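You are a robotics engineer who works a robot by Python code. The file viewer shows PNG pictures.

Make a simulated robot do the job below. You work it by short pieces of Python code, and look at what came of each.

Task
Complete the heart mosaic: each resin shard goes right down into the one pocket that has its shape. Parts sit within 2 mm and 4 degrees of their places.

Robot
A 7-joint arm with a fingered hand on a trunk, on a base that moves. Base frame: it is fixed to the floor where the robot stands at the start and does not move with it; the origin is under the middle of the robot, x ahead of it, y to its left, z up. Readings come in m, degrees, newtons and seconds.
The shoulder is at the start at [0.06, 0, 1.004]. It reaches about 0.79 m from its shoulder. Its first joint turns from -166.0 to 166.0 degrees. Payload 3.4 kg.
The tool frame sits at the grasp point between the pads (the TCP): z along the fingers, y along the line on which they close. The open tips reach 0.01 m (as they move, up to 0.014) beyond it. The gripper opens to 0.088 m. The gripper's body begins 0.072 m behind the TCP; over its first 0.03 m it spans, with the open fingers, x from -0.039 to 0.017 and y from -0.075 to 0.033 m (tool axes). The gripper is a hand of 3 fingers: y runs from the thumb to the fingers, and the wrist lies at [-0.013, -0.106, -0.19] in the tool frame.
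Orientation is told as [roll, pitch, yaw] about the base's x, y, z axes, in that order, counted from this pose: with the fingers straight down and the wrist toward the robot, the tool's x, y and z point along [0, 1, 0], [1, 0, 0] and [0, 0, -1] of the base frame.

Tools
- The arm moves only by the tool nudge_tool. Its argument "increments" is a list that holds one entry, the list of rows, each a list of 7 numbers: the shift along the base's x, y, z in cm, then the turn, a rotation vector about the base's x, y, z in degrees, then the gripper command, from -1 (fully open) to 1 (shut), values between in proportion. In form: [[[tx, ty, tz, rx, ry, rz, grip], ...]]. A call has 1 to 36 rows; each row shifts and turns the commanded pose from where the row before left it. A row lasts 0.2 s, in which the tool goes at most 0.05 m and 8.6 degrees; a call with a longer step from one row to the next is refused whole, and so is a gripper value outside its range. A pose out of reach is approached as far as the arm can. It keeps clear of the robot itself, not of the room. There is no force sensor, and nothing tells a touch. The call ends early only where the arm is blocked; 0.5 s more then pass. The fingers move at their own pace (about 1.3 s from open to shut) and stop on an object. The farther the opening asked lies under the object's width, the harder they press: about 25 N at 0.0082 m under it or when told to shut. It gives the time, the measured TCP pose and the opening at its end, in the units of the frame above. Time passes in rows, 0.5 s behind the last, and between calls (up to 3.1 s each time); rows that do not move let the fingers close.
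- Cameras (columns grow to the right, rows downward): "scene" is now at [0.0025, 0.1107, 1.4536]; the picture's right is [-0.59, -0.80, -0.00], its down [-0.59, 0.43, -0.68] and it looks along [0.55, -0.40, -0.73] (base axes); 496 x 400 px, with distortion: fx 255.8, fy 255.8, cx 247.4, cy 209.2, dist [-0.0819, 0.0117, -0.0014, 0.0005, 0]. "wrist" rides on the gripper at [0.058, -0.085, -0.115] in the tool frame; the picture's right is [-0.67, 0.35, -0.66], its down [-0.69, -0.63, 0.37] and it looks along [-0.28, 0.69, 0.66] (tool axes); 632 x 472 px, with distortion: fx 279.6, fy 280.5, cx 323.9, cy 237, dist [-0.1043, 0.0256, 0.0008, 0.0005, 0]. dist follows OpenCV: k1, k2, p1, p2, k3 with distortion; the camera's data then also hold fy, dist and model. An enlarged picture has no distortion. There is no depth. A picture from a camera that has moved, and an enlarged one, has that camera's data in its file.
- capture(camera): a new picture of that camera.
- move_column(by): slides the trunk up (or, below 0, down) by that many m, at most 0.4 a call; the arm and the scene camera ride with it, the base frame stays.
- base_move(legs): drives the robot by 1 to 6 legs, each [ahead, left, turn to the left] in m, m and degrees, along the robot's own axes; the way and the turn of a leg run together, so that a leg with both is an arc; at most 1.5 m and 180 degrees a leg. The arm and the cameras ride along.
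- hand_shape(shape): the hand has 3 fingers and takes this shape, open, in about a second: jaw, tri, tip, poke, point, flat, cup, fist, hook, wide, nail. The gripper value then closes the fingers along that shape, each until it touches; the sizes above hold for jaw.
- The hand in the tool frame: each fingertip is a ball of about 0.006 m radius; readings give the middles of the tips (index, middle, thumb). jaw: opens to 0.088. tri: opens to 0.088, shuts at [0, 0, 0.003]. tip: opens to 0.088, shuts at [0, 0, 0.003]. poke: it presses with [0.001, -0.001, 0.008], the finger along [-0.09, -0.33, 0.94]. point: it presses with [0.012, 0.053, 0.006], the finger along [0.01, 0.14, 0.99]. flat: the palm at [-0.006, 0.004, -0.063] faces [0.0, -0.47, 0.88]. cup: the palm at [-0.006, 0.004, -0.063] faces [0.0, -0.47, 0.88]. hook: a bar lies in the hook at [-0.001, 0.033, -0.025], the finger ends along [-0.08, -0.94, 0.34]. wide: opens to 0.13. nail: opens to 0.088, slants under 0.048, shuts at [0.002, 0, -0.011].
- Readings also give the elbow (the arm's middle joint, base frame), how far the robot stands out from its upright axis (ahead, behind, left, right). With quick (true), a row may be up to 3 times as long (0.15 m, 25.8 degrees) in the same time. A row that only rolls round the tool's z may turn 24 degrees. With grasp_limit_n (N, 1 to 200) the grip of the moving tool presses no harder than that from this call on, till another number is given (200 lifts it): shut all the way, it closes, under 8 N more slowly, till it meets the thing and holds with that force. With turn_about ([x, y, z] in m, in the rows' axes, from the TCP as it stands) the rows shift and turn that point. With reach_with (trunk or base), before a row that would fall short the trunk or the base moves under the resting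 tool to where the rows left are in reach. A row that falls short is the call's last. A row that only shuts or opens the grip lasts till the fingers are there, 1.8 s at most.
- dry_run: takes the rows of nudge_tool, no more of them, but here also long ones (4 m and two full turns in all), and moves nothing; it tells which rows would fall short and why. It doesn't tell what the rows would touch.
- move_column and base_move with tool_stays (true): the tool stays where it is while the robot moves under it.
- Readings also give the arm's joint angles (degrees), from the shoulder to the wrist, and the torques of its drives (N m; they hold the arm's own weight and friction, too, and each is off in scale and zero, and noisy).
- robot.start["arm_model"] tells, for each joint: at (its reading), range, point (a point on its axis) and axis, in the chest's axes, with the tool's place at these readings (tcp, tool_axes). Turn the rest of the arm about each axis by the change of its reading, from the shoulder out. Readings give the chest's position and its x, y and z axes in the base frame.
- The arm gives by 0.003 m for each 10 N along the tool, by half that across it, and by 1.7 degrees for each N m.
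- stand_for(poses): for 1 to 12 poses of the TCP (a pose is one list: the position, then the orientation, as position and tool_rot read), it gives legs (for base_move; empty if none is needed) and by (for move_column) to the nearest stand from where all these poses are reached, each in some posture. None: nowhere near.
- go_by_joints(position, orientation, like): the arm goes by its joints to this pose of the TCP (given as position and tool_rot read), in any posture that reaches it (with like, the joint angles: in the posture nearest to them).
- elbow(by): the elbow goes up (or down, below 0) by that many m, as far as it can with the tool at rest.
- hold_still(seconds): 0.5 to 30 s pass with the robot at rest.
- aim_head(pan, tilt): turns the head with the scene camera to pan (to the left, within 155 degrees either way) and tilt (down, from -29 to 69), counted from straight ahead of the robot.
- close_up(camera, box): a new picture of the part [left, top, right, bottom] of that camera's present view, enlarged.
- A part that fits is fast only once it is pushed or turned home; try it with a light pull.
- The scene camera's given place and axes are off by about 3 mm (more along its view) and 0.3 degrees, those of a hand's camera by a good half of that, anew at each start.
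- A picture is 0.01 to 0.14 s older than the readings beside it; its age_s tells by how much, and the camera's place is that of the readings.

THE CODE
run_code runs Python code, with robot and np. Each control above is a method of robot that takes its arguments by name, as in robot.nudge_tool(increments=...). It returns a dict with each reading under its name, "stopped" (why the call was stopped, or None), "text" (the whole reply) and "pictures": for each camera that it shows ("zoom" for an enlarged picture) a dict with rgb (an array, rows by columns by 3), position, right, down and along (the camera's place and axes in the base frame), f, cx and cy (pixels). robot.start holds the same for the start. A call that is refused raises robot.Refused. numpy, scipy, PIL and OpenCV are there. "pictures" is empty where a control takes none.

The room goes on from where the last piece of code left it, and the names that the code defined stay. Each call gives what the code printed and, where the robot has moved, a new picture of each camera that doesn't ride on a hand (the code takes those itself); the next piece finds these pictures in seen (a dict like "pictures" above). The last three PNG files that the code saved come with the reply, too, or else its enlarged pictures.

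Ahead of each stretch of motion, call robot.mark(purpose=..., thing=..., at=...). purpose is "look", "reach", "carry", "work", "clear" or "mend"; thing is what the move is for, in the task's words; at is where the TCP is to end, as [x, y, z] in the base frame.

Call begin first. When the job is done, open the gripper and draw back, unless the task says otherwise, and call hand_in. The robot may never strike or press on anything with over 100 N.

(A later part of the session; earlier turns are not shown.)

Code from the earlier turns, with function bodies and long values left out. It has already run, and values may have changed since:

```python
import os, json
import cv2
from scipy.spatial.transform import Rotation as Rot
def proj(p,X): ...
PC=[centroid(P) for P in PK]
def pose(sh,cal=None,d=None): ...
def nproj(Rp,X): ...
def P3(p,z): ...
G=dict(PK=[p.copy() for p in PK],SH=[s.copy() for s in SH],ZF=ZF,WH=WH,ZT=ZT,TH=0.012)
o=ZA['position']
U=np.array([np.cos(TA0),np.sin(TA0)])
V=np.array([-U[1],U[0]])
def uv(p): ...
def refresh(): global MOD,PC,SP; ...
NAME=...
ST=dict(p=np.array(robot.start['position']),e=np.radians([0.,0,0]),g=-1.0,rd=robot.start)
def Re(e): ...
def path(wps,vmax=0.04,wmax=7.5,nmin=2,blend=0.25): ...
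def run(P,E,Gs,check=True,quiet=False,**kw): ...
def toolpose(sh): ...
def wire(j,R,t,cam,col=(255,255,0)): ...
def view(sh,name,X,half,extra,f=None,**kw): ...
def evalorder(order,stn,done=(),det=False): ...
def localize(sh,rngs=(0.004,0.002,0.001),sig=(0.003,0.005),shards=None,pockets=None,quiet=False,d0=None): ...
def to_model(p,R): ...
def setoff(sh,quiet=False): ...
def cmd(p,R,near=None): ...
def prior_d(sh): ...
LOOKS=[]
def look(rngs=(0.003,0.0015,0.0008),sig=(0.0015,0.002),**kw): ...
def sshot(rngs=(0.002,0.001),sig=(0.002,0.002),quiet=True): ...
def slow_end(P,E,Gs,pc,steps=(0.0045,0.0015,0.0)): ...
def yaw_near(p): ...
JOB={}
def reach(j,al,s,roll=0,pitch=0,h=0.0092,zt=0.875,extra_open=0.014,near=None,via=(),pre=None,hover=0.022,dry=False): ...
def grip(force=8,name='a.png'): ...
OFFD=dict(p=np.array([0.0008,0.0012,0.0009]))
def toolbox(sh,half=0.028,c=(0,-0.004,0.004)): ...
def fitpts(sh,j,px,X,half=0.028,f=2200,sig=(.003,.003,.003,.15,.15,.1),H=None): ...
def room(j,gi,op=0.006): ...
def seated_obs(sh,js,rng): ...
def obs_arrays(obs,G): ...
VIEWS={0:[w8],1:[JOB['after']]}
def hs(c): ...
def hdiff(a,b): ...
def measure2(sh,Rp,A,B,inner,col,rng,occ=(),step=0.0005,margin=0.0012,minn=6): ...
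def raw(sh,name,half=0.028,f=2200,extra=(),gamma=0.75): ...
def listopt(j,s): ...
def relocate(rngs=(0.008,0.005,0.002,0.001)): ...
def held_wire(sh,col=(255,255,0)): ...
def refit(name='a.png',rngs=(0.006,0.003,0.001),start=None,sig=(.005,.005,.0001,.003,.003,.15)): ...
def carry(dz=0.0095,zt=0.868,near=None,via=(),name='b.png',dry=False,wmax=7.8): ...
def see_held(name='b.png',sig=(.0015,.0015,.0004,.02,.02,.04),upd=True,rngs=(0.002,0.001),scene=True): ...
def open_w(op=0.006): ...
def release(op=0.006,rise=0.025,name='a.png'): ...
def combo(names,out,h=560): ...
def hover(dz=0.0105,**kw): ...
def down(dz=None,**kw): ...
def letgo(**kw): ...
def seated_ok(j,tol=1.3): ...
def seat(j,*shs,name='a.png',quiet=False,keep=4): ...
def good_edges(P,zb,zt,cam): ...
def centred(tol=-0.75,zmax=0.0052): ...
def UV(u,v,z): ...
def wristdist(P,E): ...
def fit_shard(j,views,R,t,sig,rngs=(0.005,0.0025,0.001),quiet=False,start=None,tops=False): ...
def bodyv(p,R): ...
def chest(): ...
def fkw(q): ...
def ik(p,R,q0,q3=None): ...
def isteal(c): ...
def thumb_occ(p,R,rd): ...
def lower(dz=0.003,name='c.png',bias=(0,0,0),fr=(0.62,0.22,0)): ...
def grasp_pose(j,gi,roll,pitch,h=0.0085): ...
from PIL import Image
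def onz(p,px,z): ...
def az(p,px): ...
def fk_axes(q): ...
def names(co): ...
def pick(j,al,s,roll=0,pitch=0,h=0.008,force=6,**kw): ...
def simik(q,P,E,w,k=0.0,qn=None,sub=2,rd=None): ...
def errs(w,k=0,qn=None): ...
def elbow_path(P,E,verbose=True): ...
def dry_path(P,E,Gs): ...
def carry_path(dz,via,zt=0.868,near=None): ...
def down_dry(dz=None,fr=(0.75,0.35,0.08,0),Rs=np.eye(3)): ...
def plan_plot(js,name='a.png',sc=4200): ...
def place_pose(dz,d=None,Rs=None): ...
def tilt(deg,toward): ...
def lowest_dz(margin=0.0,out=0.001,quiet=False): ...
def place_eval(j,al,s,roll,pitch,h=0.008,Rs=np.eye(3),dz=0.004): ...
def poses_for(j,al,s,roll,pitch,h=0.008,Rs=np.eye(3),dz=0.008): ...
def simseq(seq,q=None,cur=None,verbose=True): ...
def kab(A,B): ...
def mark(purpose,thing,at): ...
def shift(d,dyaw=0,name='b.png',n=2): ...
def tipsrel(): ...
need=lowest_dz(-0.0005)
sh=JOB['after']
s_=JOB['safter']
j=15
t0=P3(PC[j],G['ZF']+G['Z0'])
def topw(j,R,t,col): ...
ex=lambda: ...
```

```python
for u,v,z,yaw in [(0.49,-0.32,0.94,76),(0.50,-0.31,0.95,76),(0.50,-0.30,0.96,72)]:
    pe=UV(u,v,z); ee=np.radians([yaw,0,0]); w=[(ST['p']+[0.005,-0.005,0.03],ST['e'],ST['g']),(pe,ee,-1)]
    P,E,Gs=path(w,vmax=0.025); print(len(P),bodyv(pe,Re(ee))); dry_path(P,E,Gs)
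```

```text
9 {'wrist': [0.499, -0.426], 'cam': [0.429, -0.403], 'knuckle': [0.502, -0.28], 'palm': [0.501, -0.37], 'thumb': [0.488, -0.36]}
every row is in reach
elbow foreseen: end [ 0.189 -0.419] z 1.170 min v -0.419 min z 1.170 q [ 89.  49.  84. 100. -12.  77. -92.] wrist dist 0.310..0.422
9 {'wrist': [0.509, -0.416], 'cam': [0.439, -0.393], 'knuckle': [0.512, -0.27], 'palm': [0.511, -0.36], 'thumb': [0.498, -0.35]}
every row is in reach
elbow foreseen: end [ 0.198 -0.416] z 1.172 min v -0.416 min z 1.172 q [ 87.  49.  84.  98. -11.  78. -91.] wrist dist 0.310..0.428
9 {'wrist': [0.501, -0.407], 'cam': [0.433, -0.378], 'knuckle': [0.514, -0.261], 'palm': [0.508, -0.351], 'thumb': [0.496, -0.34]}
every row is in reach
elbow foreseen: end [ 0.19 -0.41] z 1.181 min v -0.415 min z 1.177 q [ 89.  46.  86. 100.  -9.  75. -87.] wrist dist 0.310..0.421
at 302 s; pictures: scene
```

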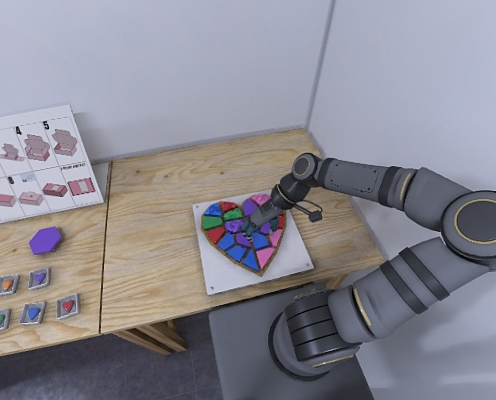

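```python
pe=UV(0.505,-0.32,0.95); ee=np.radians([76,0,0]); w=[(ST['p']+[0.005,-0.005,0.03],ST['e'],ST['g']),(pe,ee,-1)]
P,E,Gs=path(w,vmax=0.025); robot.mark(purpose='clear',thing='heart mosaic',at=pe.round(4).tolist()); run(P,E,Gs); print(ST['rd']['stands out'],uv(np.array(ST['rd']['elbow'])))
shF=look(); sF=sshot(quiet=False); cH=P3(np.mean(PC,0),G['ZF']+0.008)
ex=lambda:sum([topw(j,np.eye(3),P3(PC[j],G['ZF']+G['Z0']),(255,255,0)) for j in range(20)],[])
view(sF,'a.png',cH,0.15,[],f=2900,obs=False); view(sF,'b.png',cH,0.15,ex(),f=2900,obs=False); view(shF,'c.png',cH,0.16,ex(),f=1150,obs=False)
```

```text
9 rows; t 304.0 pos [0.4314, -0.4168, 0.9505] rot [0.0, 0.2, 76.7] w 0.0870 tips [[0.006, 0.049, 0.0019], [-0.0089, 0.0498, 0.0033], [0.0006, -0.05, 0.0011]] q [84.5, 49.6, 82.0, 94.7, -12.4, 79.7, -91.6] trunk [-0.476, 0.114] stopped None | err mm [ 2.5 -0.3  0.5]
[0.461, 0.278, 0.268, 0.276] [ 0.20643809 -0.41944826]
loc: edges {'P': 0, 'R': 12, 'S': 0, 'D': 43} med 0.66 out 3 dp [-1.   0.7 -1.3] drot [ 0.09 -0.12 -0.06] sd [0.22 0.29 0.12]
loc: edges {'P': 0, 'R': 14, 'S': 0, 'D': 48} med 0.53 out 0 dp [ 0.1  0.1 -0.3] drot [-0.04  0.04  0.01] sd [0.75 0.83 0.3 ]
at 304 s; pictures: scene, a.png, b.png, c.png
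```

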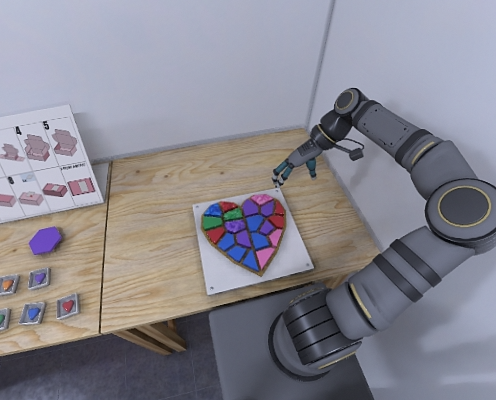

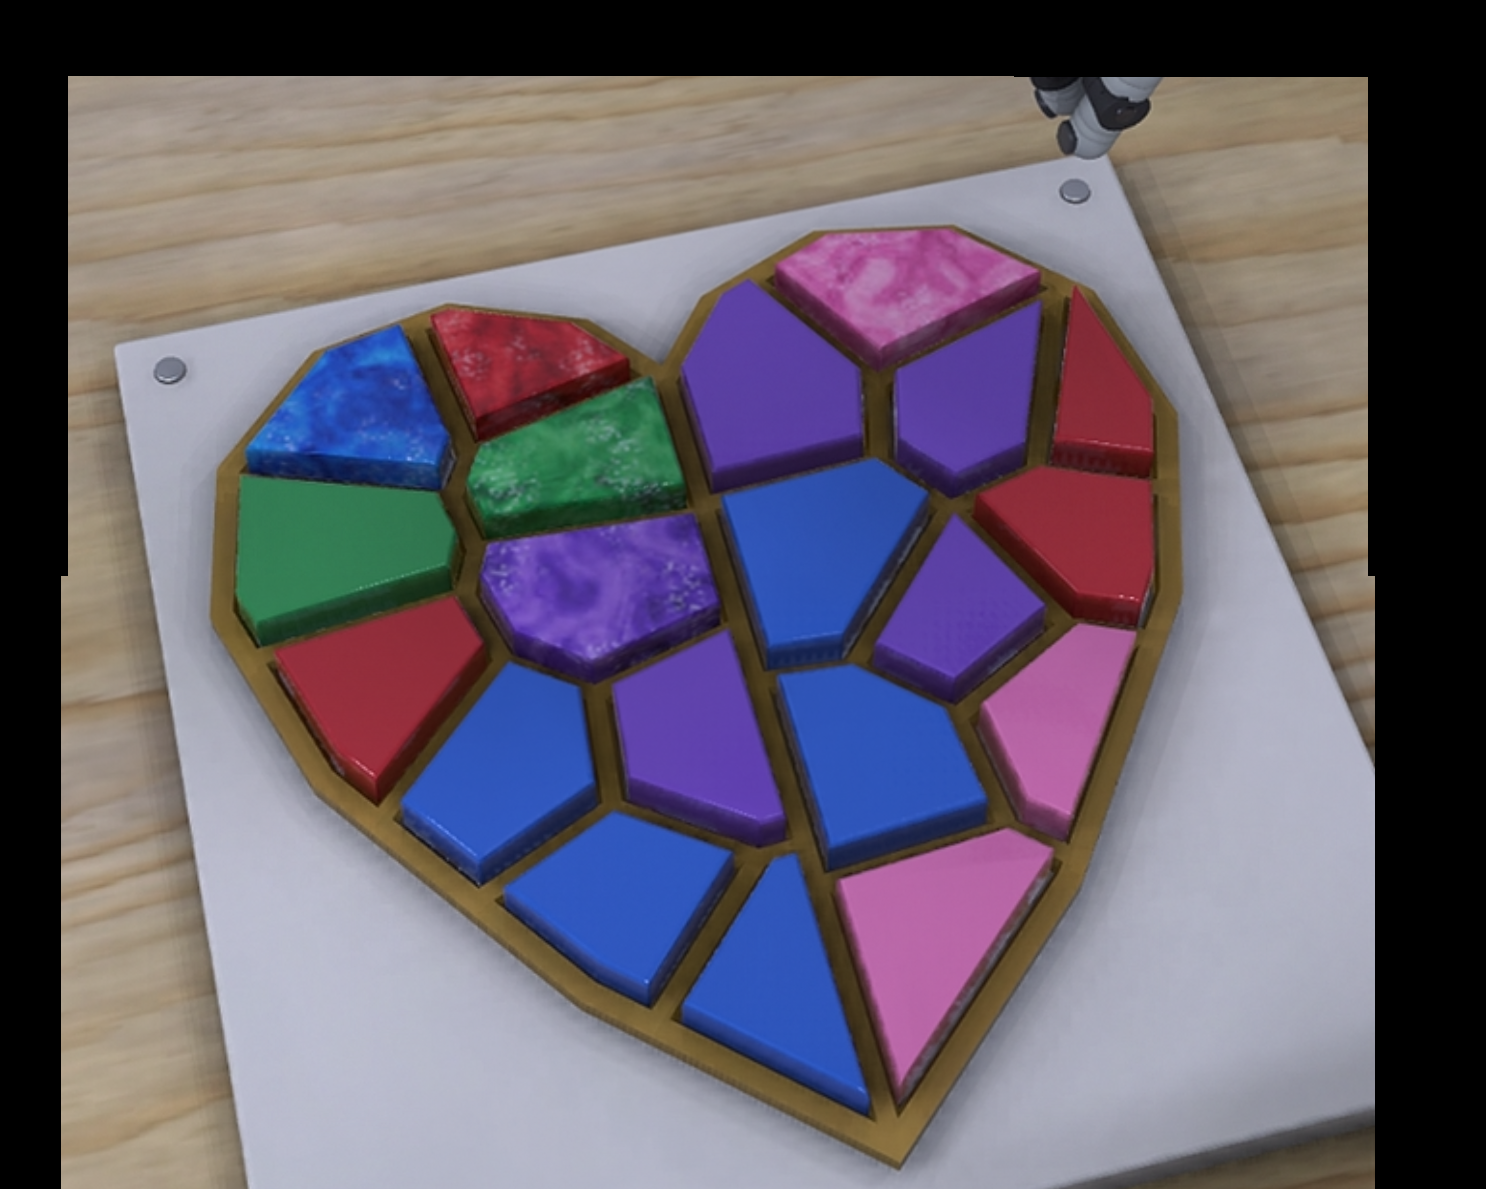

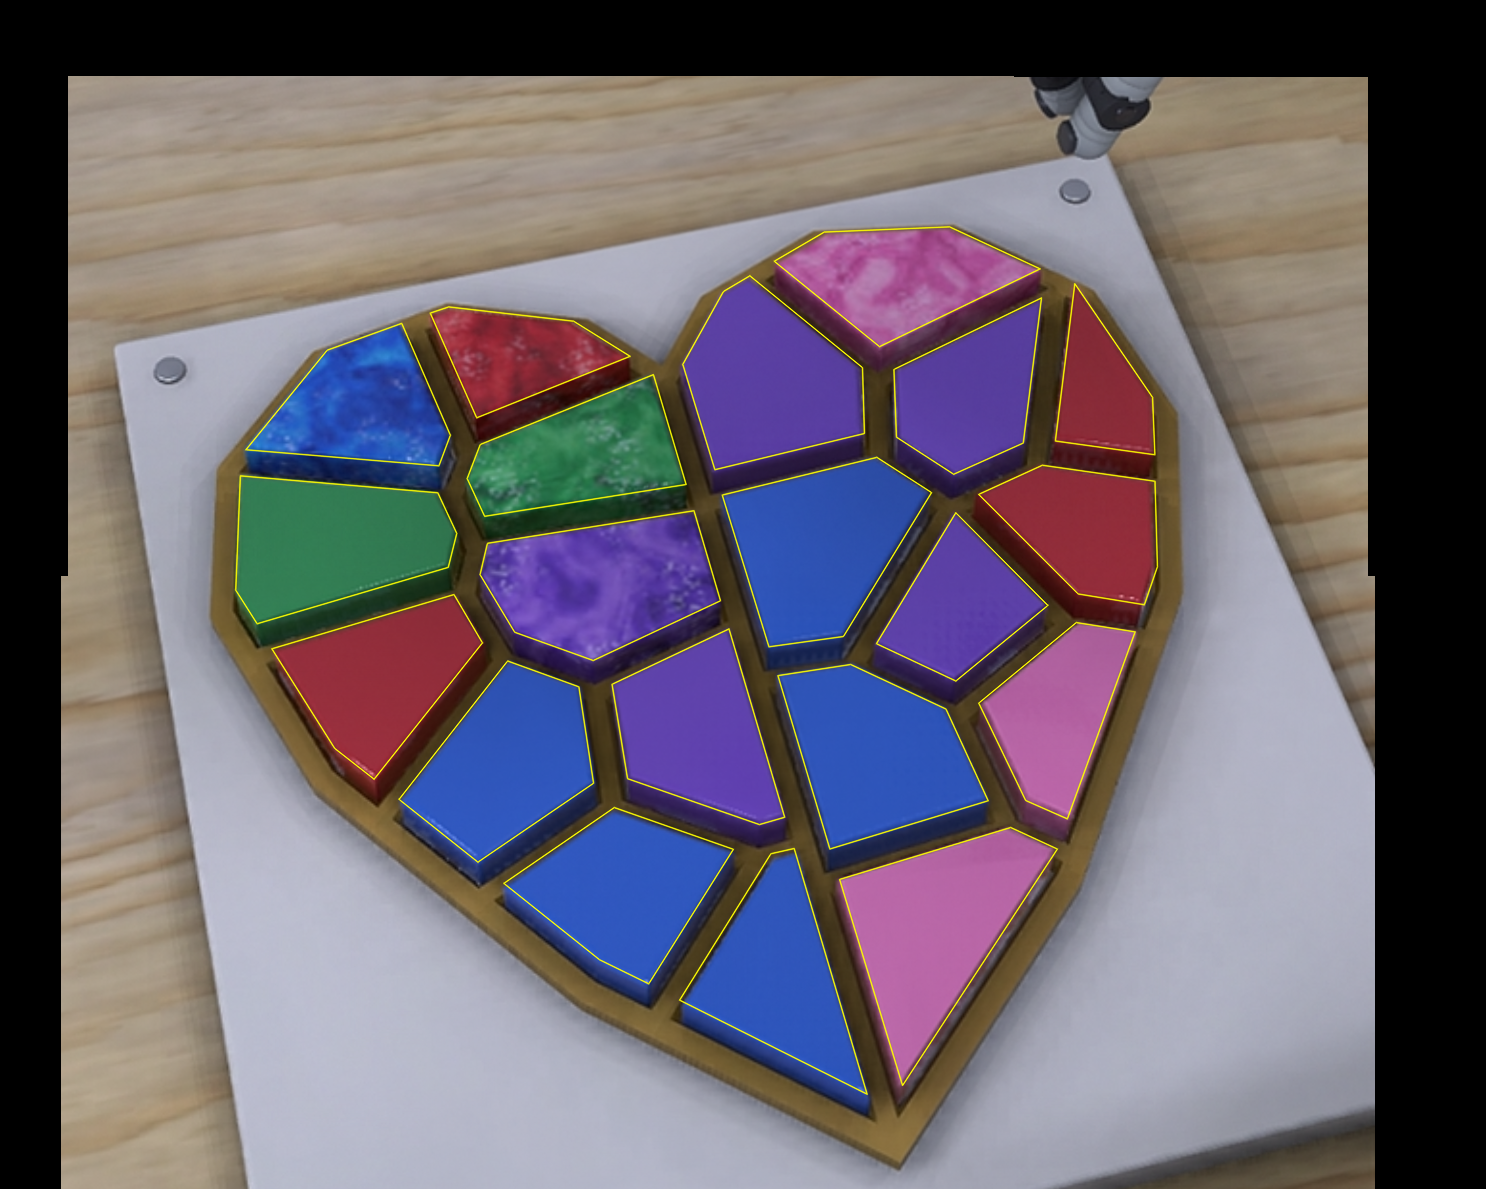

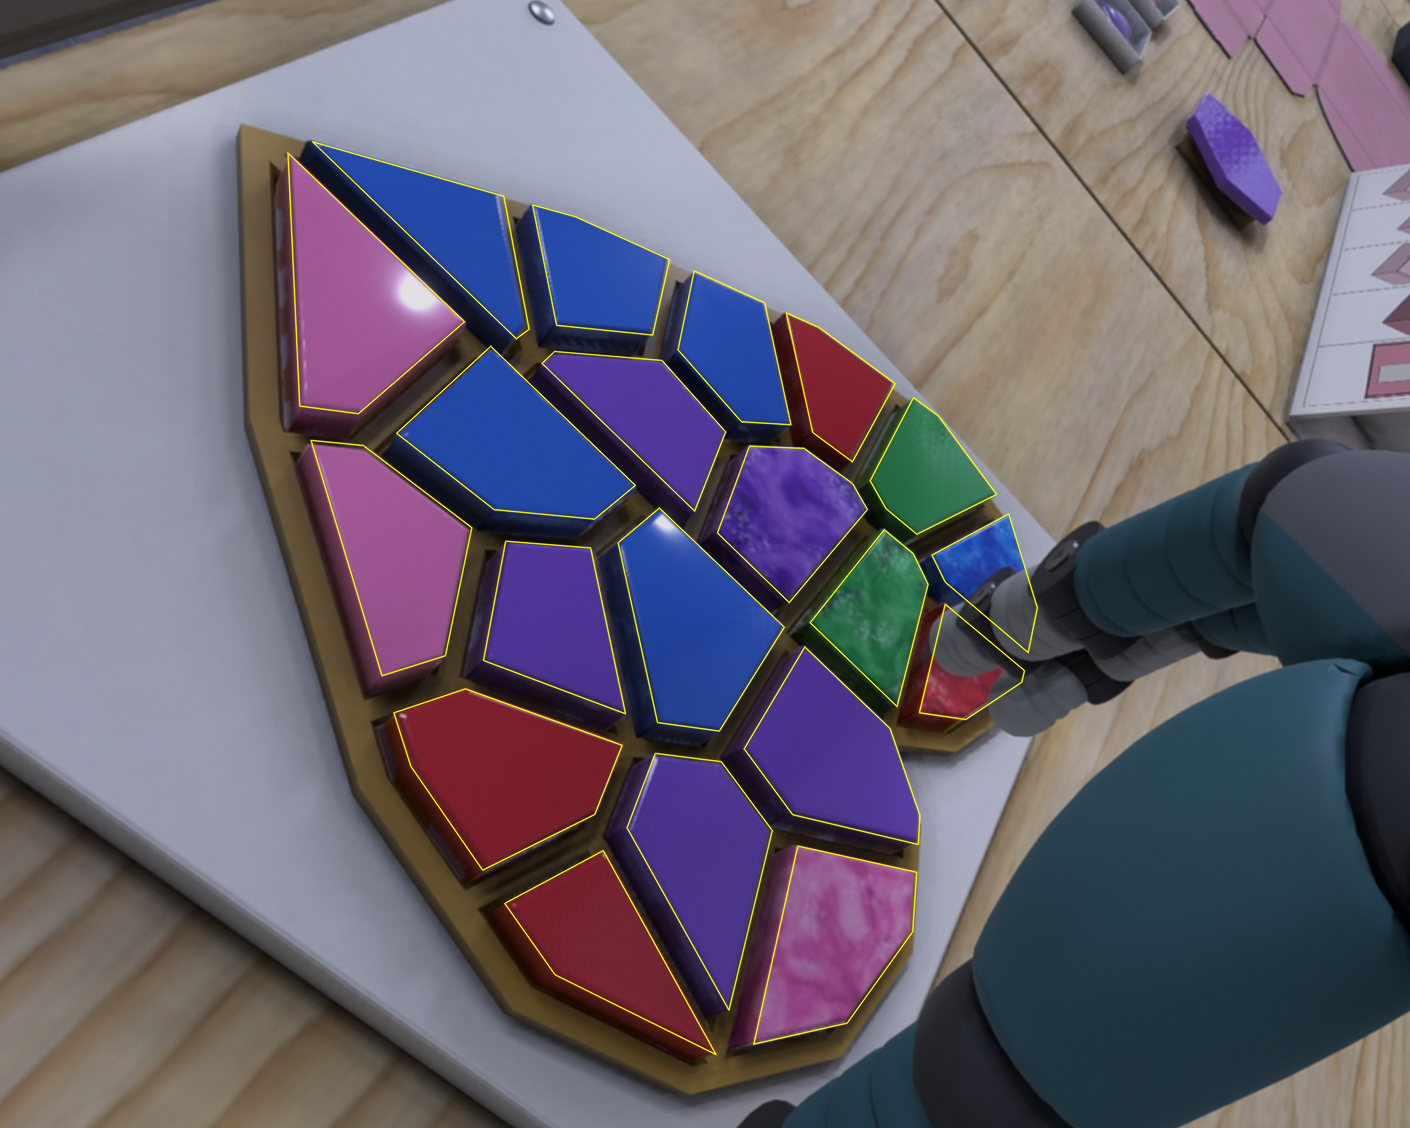

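```python
recent=[s for s in LOOKS if s['rd']['t']>262]
for j in range(20):
    t0=P3(PC[j],G['ZF']+G['Z0']); vs=[(sF,pose(sF),[]),(shF,pose(shF),thumb_occ(*toolpose(shF),shF['rd']))]
    if j in (0,1,4,9,5):
        vs+=[(s,pose(s),thumb_occ(*toolpose(s),s['rd'])) for s in recent if abs(s['rd']['t']-267.4)<0.3 or abs(s['rd']['t']-275)<0.6 or abs(s['rd']['t']-290)<0.6]
    R1,t1,inf=fit_shard(j,vs,np.eye(3),t0,(.0008,.0008,.002,.05,.05,.02),(0.0016,0.001),tops=True,quiet=True)
    h=((np.c_[MOD[j],np.zeros(len(MOD[j]))]@R1.T+t1)[:,2]-t0[2])*1e3; rv=np.degrees(Rot.from_matrix(R1).as_rotvec())
    print('%2d %-15s'%(j,NAME[j]),'d',((t1-t0)*1e3).round(1),'deg',rv.round(1),'corners %.1f..%.1f'%(h.min(),h.max()),'edges',[len(v[0]['hobs']) for v in vs],'res %.1f'%np.median(inf['r']),'sd z %.1f'%(inf['sd'][2]*1e3))
cL=P3(np.mean([PC[k] for k in (0,1,4,5,9)],0),G['ZF']+0.008)
cand=[s for s in recent if abs(s['rd']['t']-290)<0.6][-1]
view(shF,'t1.png',cL,0.07,ex(),f=3000,obs=False); view(cand,'t2.png',cL,0.07,ex(),f=1500,obs=False); combo(['t1.png','t2.png'],'a.png',800)
```

```text
0 blue marbled    d [0.1 0.3 0.2] deg [ 0.1 -0.2 -0. ] corners 0.1..0.3 edges [5, 2, 4, 5, 1] res 0.6 sd z 0.1
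 1 red marbled     d [-0.2  0.3  0.1] deg [-0.3 -0.1  0.3] corners -0.1..0.2 edges [4, 3, 3, 4, 1] res 0.7 sd z 0.2
 2 pink marbled    d [-0.6  0.  -0. ] deg [-0.9 -1.1 -0.1] corners -0.7..0.4 edges [5, 4] res 0.6 sd z 0.2
 3 large purple    d [-0.4  0.6  0.3] deg [1.2 1.  0.5] corners -0.5..1.1 edges [5, 5] res 0.4 sd z 0.3
 4 green           d [-0.2 -0.2  0.6] deg [-2.1 -0.2 -1.1] corners -0.4..1.7 edges [3, 2, 2, 6, 3] res 1.0 sd z 0.1
 5 green marbled   d [0.1 0.2 0.2] deg [-0.1 -0.6  0.6] corners -0.0..0.4 edges [4, 3, 0, 4, 4] res 0.4 sd z 0.1
 6 pointed purple  d [-0.3 -0.4  0.1] deg [ 0.2 -0.3  0.3] corners -0.1..0.2 edges [3, 4] res 0.5 sd z 0.3
 7 pointed red     d [-0.1  0.6  1.3] deg [ 1.2  0.9 -0.3] corners 0.6..1.9 edges [2, 2] res 0.6 sd z 0.4
 8 purple marbled  d [-0.2  0.2  0.2] deg [ 0.3  0.  -0.4] corners 0.1..0.4 edges [4, 5] res 0.2 sd z 0.2
 9 red             d [-0.4 -0.2  0. ] deg [-0.9 -0.5 -0.4] corners -0.4..0.5 edges [2, 5, 1, 6, 5] res 0.8 sd z 0.1
10 large blue      d [ 0.   0.2 -0. ] deg [0.4 0.2 0.7] corners -0.3..0.2 edges [2, 5] res 0.4 sd z 0.2
11 blue            d [ 0.  -0.3  0.1] deg [-0.1 -1.1  0. ] corners -0.4..0.6 edges [5, 4] res 0.6 sd z 0.2
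12 small red       d [0.4 0.6 0.1] deg [-0.2  0.1  0.2] corners 0.0..0.2 edges [3, 4] res 0.4 sd z 0.3
13 small purple    d [0.3 0.2 0.1] deg [-0.2  0.3  0.1] corners -0.0..0.2 edges [4, 3] res 0.3 sd z 0.3
14 purple          d [ 0.2 -0.5  0.4] deg [-0.8 -0.9  0.3] corners -0.0..1.0 edges [2, 5] res 0.4 sd z 0.2
15 blue            d [ 0.1 -0.2  0.3] deg [-0.6 -0.3 -0. ] corners -0.0..0.5 edges [3, 3] res 0.2 sd z 0.2
16 blue            d [-0.5  0.3 -0.1] deg [-0.3 -0.   0.4] corners -0.2..0.0 edges [3, 5] res 0.2 sd z 0.2
17 small pink      d [-0.  -0.7 -0.1] deg [ 1.4 -0.1  0.3] corners -0.8..0.4 edges [2, 4] res 0.4 sd z 0.5
18 blue triangular d [-1.1 -0.1  0.1] deg [0.  0.  0.1] corners 0.1..0.1 edges [5, 3] res 0.4 sd z 0.1
19 large pink      d [0.2 0.4 0. ] deg [ 0.   0.2 -0. ] corners -0.0..0.2 edges [2, 2] res 0.1 sd z 0.3
at 304 s; pictures: a.png
```

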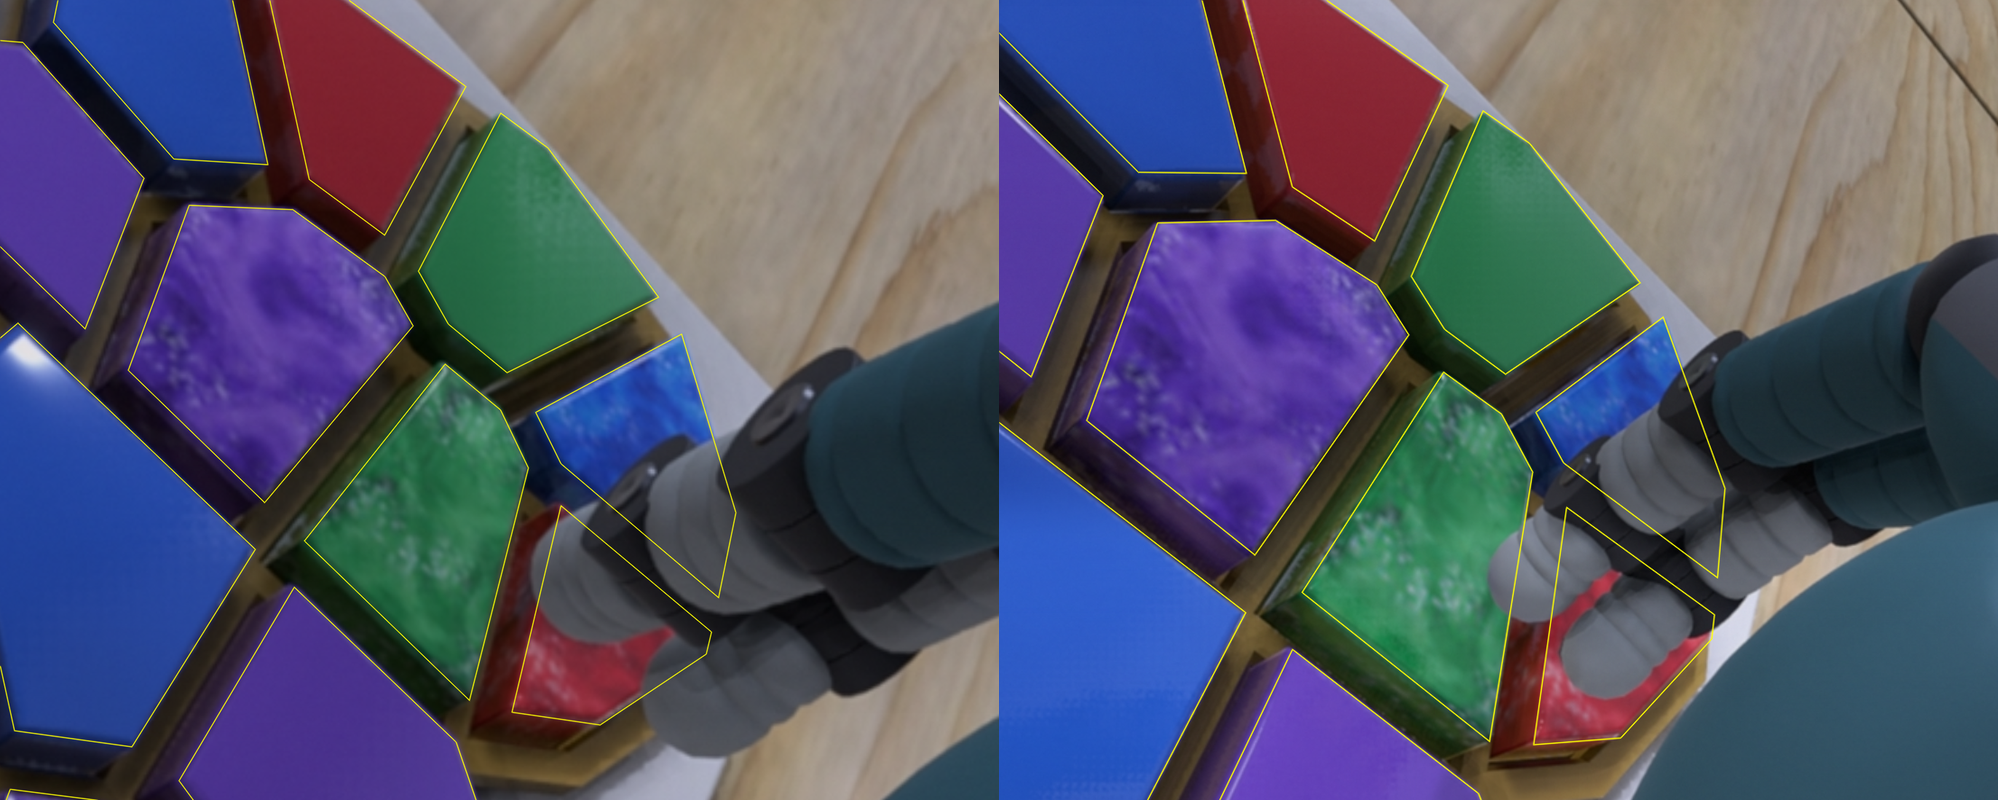

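```python
def views_of(j,tmin,n=6):
    out=[]; X=P3(PC[j],G['ZF']+0.012)
    for s in LOOKS:
        if s['rd']['t']<tmin: continue
        R_,p_=pose(s); c=R_@(X-p_) if np.allclose((R_@(X-p_))[:2]/(R_@(X-p_))[2],nproj(pose(s),X[None])[0]) else R_.T@(X-p_)
        if c[2]>0.05 and abs(c[0]/c[2])<0.95 and abs(c[1]/c[2])<0.7: out.append((round(float(np.linalg.norm(c)),3),s['rd']['t'],(c[:2]/c[2]).round(2).tolist(),s))
    out.sort(key=lambda t:t[0]); return out
tm={}
for j in (4,7):
    tm[j]=min(s['rd']['t'] for s in VIEWS[j] if s['cam']=='wrist'); print(j,tm[j],[v[:3] for v in views_of(j,tm[j])][:16])
```

```text
4 129.8 [(0.124, 234.1, [-0.57, 0.46]), (0.129, 232.9, [-0.58, 0.43]), (0.146, 235.8, [-0.66, 0.43]), (0.15, 260.6, [-0.54, -0.61]), (0.159, 130.9, [-0.39, 0.1]), (0.159, 272.5, [-0.49, -0.56]), (0.159, 273.2, [-0.51, -0.58]), (0.16, 271.7, [-0.48, -0.56]), (0.164, 270.3, [-0.55, -0.55]), (0.174, 129.8, [-0.14, 0.22]), (0.174, 219.0, [0.22, 0.63]), (0.177, 275.0, [-0.59, -0.5]), (0.178, 218.0, [0.18, 0.65]), (0.192, 220.9, [0.12, 0.62]), (0.217, 143.8, [-0.82, -0.64]), (0.225, 266.2, [0.22, -0.12])]
7 104.0 [(0.137, 244.9, [-0.82, -0.05]), (0.137, 245.5, [-0.84, -0.06]), (0.145, 243.8, [-0.87, 0.0]), (0.161, 247.6, [-0.84, -0.01]), (0.162, 141.6, [0.05, 0.41]), (0.167, 156.1, [0.09, 0.5]), (0.168, 140.4, [0.01, 0.41]), (0.169, 155.2, [0.03, 0.5]), (0.175, 184.3, [0.39, 0.42]), (0.178, 104.0, [-0.12, 0.25]), (0.18, 143.8, [-0.05, 0.43]), (0.184, 158.3, [-0.02, 0.51]), (0.184, 182.4, [0.34, 0.45]), (0.184, 183.3, [0.34, 0.45]), (0.185, 169.6, [0.15, 0.4]), (0.192, 187.0, [0.31, 0.47])]
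at 304 s; pictures: none, as the robot has not moved
```

```python
def at_t(t): return min(LOOKS,key=lambda s:abs(s['rd']['t']-t))
def sheet(j,ts,name,half=0.04):
    t0=P3(PC[j],G['ZF']+G['Z0']); fs=[]
    for i,t in enumerate(ts):
        s=at_t(t); d=np.linalg.norm(t0-pose(s)[1]); view(s,'u%d.png'%i,t0+[0,0,0.007],half,topw(j,np.eye(3),t0,(255,255,0)),f=330*d/half,obs=False); fs.append('u%d.png'%i)
    combo(fs,name,640)
sheet(4,[235.8,130.9,260.6],'a.png'); sheet(4,[266.2,220.9,143.8],'b.png'); sheet(7,[247.6,141.6,169.6],'c.png')
```

```text
at 304 s; pictures: none, as the robot has not moved
```

```python
print(os.getcwd(),[f for f in os.listdir('.') if f.endswith('.png')][:20])
ims=[Image.open(n).copy() for n in ('a.png','b.png','c.png')]; print([i.size for i in ims])
for i,n in zip(ims,('d.png','e.png','f.png')): i.resize((1800,int(i.height*1800/i.width)),Image.LANCZOS).save(n)
```

```text
/workdir/runs/start0 ['a.png', 'c.png', 's_b.png', 's_c.png', 'b.png']
[(2397, 640), (2399, 640), (2398, 640)]
at 304 s; pictures: d.png, e.png, f.png
```

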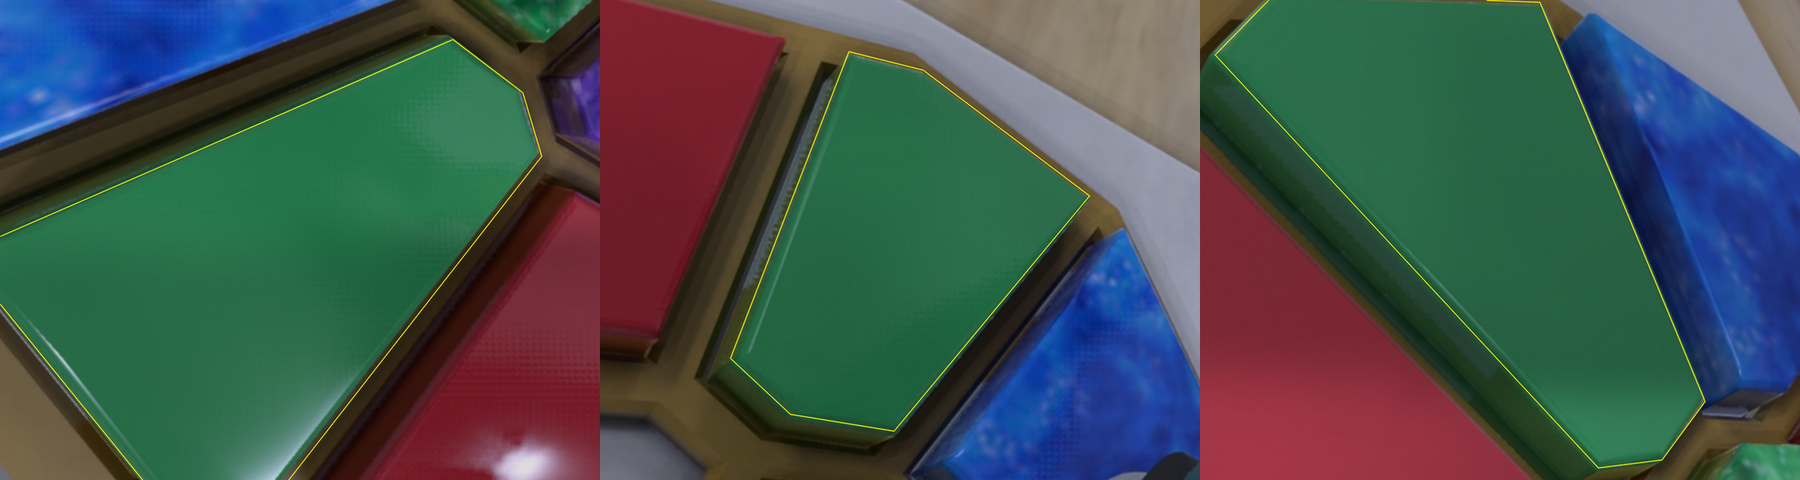

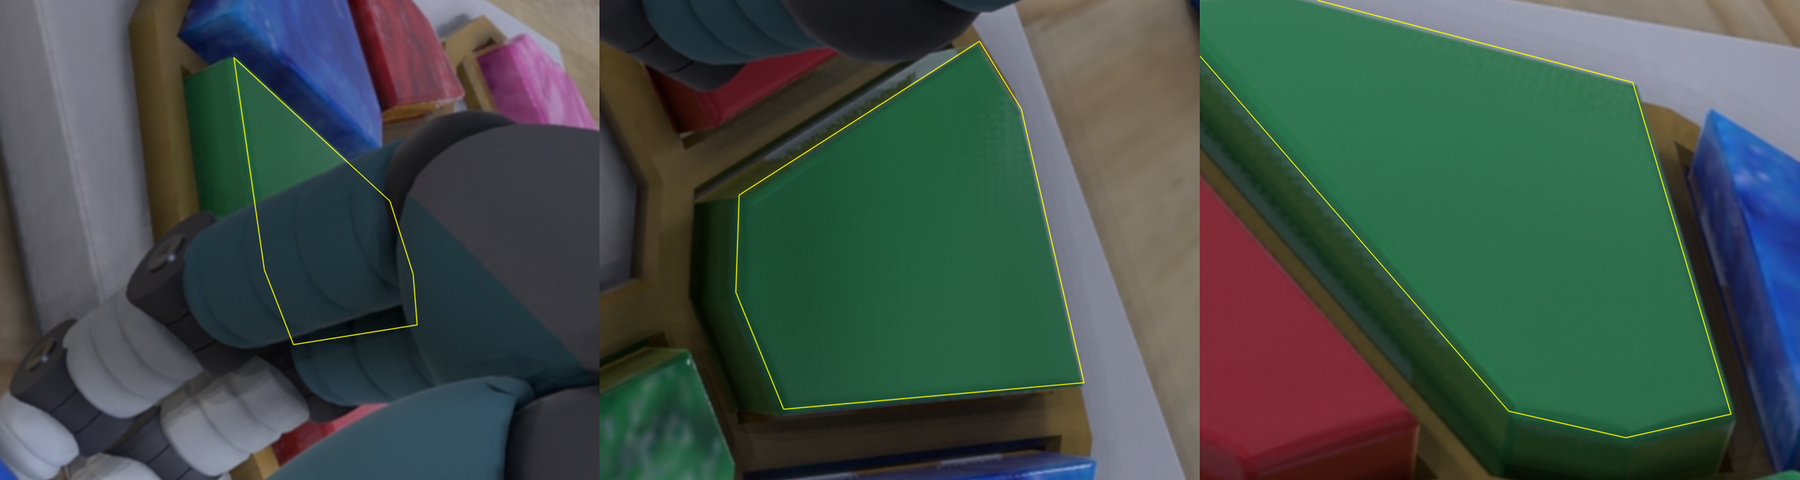

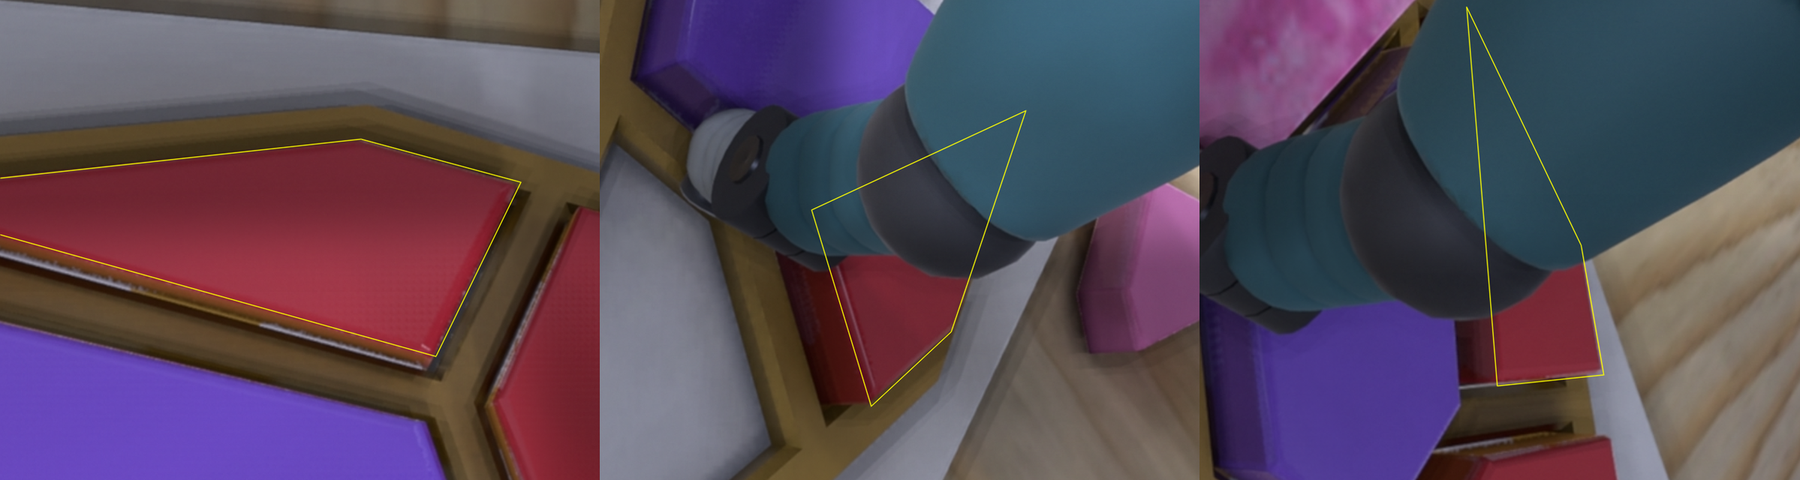

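```python
for j,ts in ((4,[235.8,234.1,260.6,272.5,143.8,220.9,266.2]),(7,[247.6,245.5,141.6,169.6,104.0,187.0])):
    t0=P3(PC[j],G['ZF']+G['Z0']); vs=[(sF,pose(sF),[])]+[(s,pose(s),thumb_occ(*toolpose(s),s['rd'])) for s in [shF]+[at_t(t) for t in ts]]
    R1,t1,inf=fit_shard(j,vs,np.eye(3),t0,(.0008,.0008,.002,.05,.05,.02),(0.0008,0.0006),tops=True,quiet=True)
    h=((np.c_[MOD[j],np.zeros(len(MOD[j]))]@R1.T+t1)[:,2]-t0[2])*1e3; print(j,((t1-t0)*1e3).round(1),np.degrees(Rot.from_matrix(R1).as_rotvec()).round(1),h.round(1),[len(v[0]['hobs']) for v in vs],np.median(inf['r']).round(1))
fp=robot.capture(camera='scene')['pictures']['scene']; s0=robot.start['pictures']['scene']
U,V=np.meshgrid(np.linspace(0.95,0.25,560),np.linspace(0.55,-0.55,880),indexing='ij'); Xw=np.array([UV(0,0,0.81)])+U[...,None]*(UV(1,0,0)-UV(0,0,0))+V[...,None]*(UV(0,1,0)-UV(0,0,0))
o=[cv2.remap(p['rgb'],*proj(p,Xw).astype(np.float32).transpose(2,0,1),cv2.INTER_CUBIC) for p in (s0,fp)]; Image.fromarray(np.hstack(o)).save('a.png')
```

```text
4 [ 0.5 -0.2  0.2] [-0.7  1.3  0.1] [-0.   0.2  1.   0.9  0.6 -0.6] [3, 3, 5, 5, 3, 5, 5, 3, 2] 1.8
7 [0.3 0.3 0.6] [ 1.2 -1.5 -0.2] [ 0.8 -0.   0.2  1.2] [2, 3, 3, 3, 3, 2, 2, 2] 0.7
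Traceback (most recent call last):
  File "code186", line 6, in <module>
    U,V=np.meshgrid(np.linspace(0.95,0.25,560),np.linspace(0.55,-0.55,880),indexing='ij'); Xw=np.array([UV(0,0,0.81)])+U[...,None]*(UV(1,0,0)-UV(0,0,0))+V[...,None]*(UV(0,1,0)-UV(0,0,0))
                                                                                                        ~~^^^^^^^^^^
  File "code72", line 1, in UV
    def UV(u,v,z): return P3(u*U+v*V,z)
                          ~~^^^^^^^^^^^
  File "code12", line 59, in P3
    def P3(p,z): return np.array([p[0],p[1],z])
                        ~~~~~~~~^^^^^^^^^^^^^^^
ValueError: setting an array element with a sequence. The requested array has an inhomogeneous shape after 1 dimensions. The detected shape was (3,) + inhomogeneous part.
at 304 s; pictures: none, as the robot has not moved
```

```python
a_=np.arctan2(-0.4871,0.0513)-np.arctan2(-0.46631566,0.14982592); U=np.array([np.cos(a_),np.sin(a_)]); V=np.array([-U[1],U[0]])
gu,gv=np.meshgrid(np.linspace(0.95,0.25,560),np.linspace(0.55,-0.55,880),indexing='ij'); Xw=UV(0,0,0.81)+gu[...,None]*UV(1,0,0)+gv[...,None]*UV(0,1,0)
o_=[cv2.remap(p['rgb'],*[np.ascontiguousarray(m) for m in proj(p,Xw).astype(np.float32).transpose(2,0,1)],cv2.INTER_CUBIC) for p in (s0,fp)]; Image.fromarray(np.hstack(o_)).save('a.png')
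```

```text
at 304 s; pictures: a.png
```

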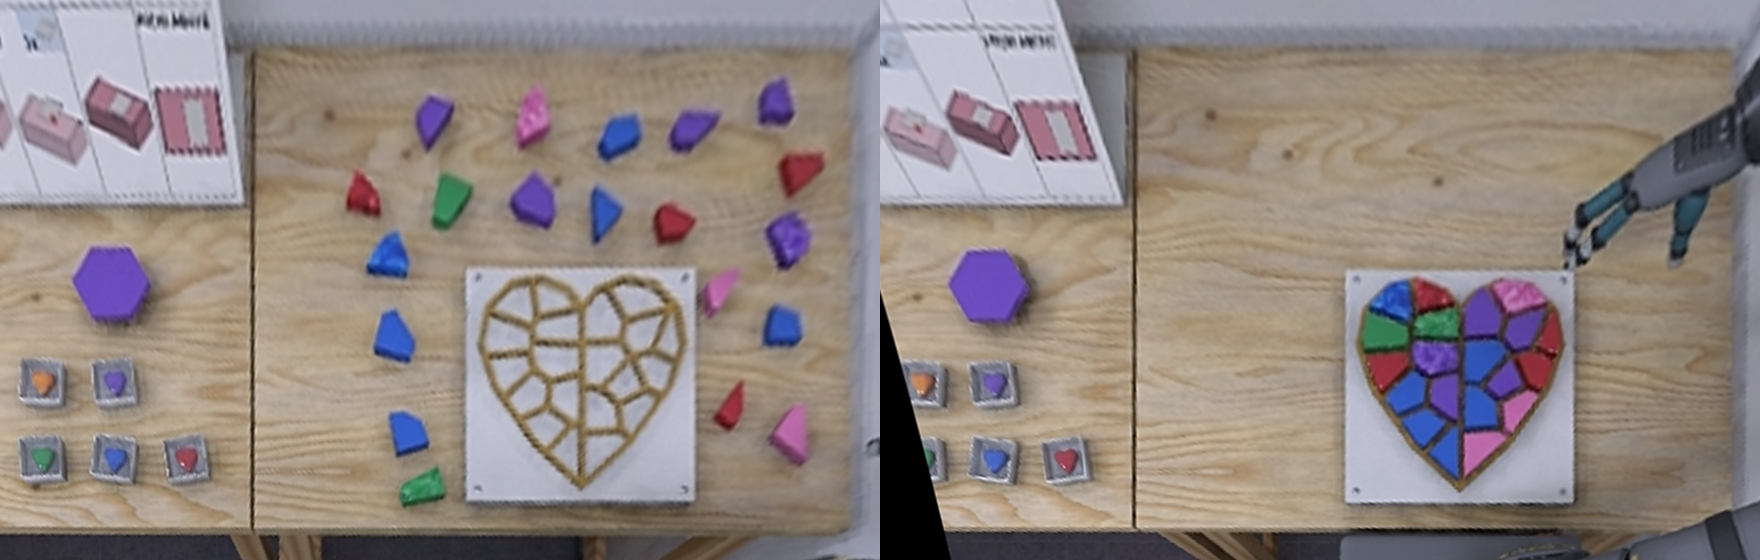

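Request:
hand_in()

```text
Handed in.
```

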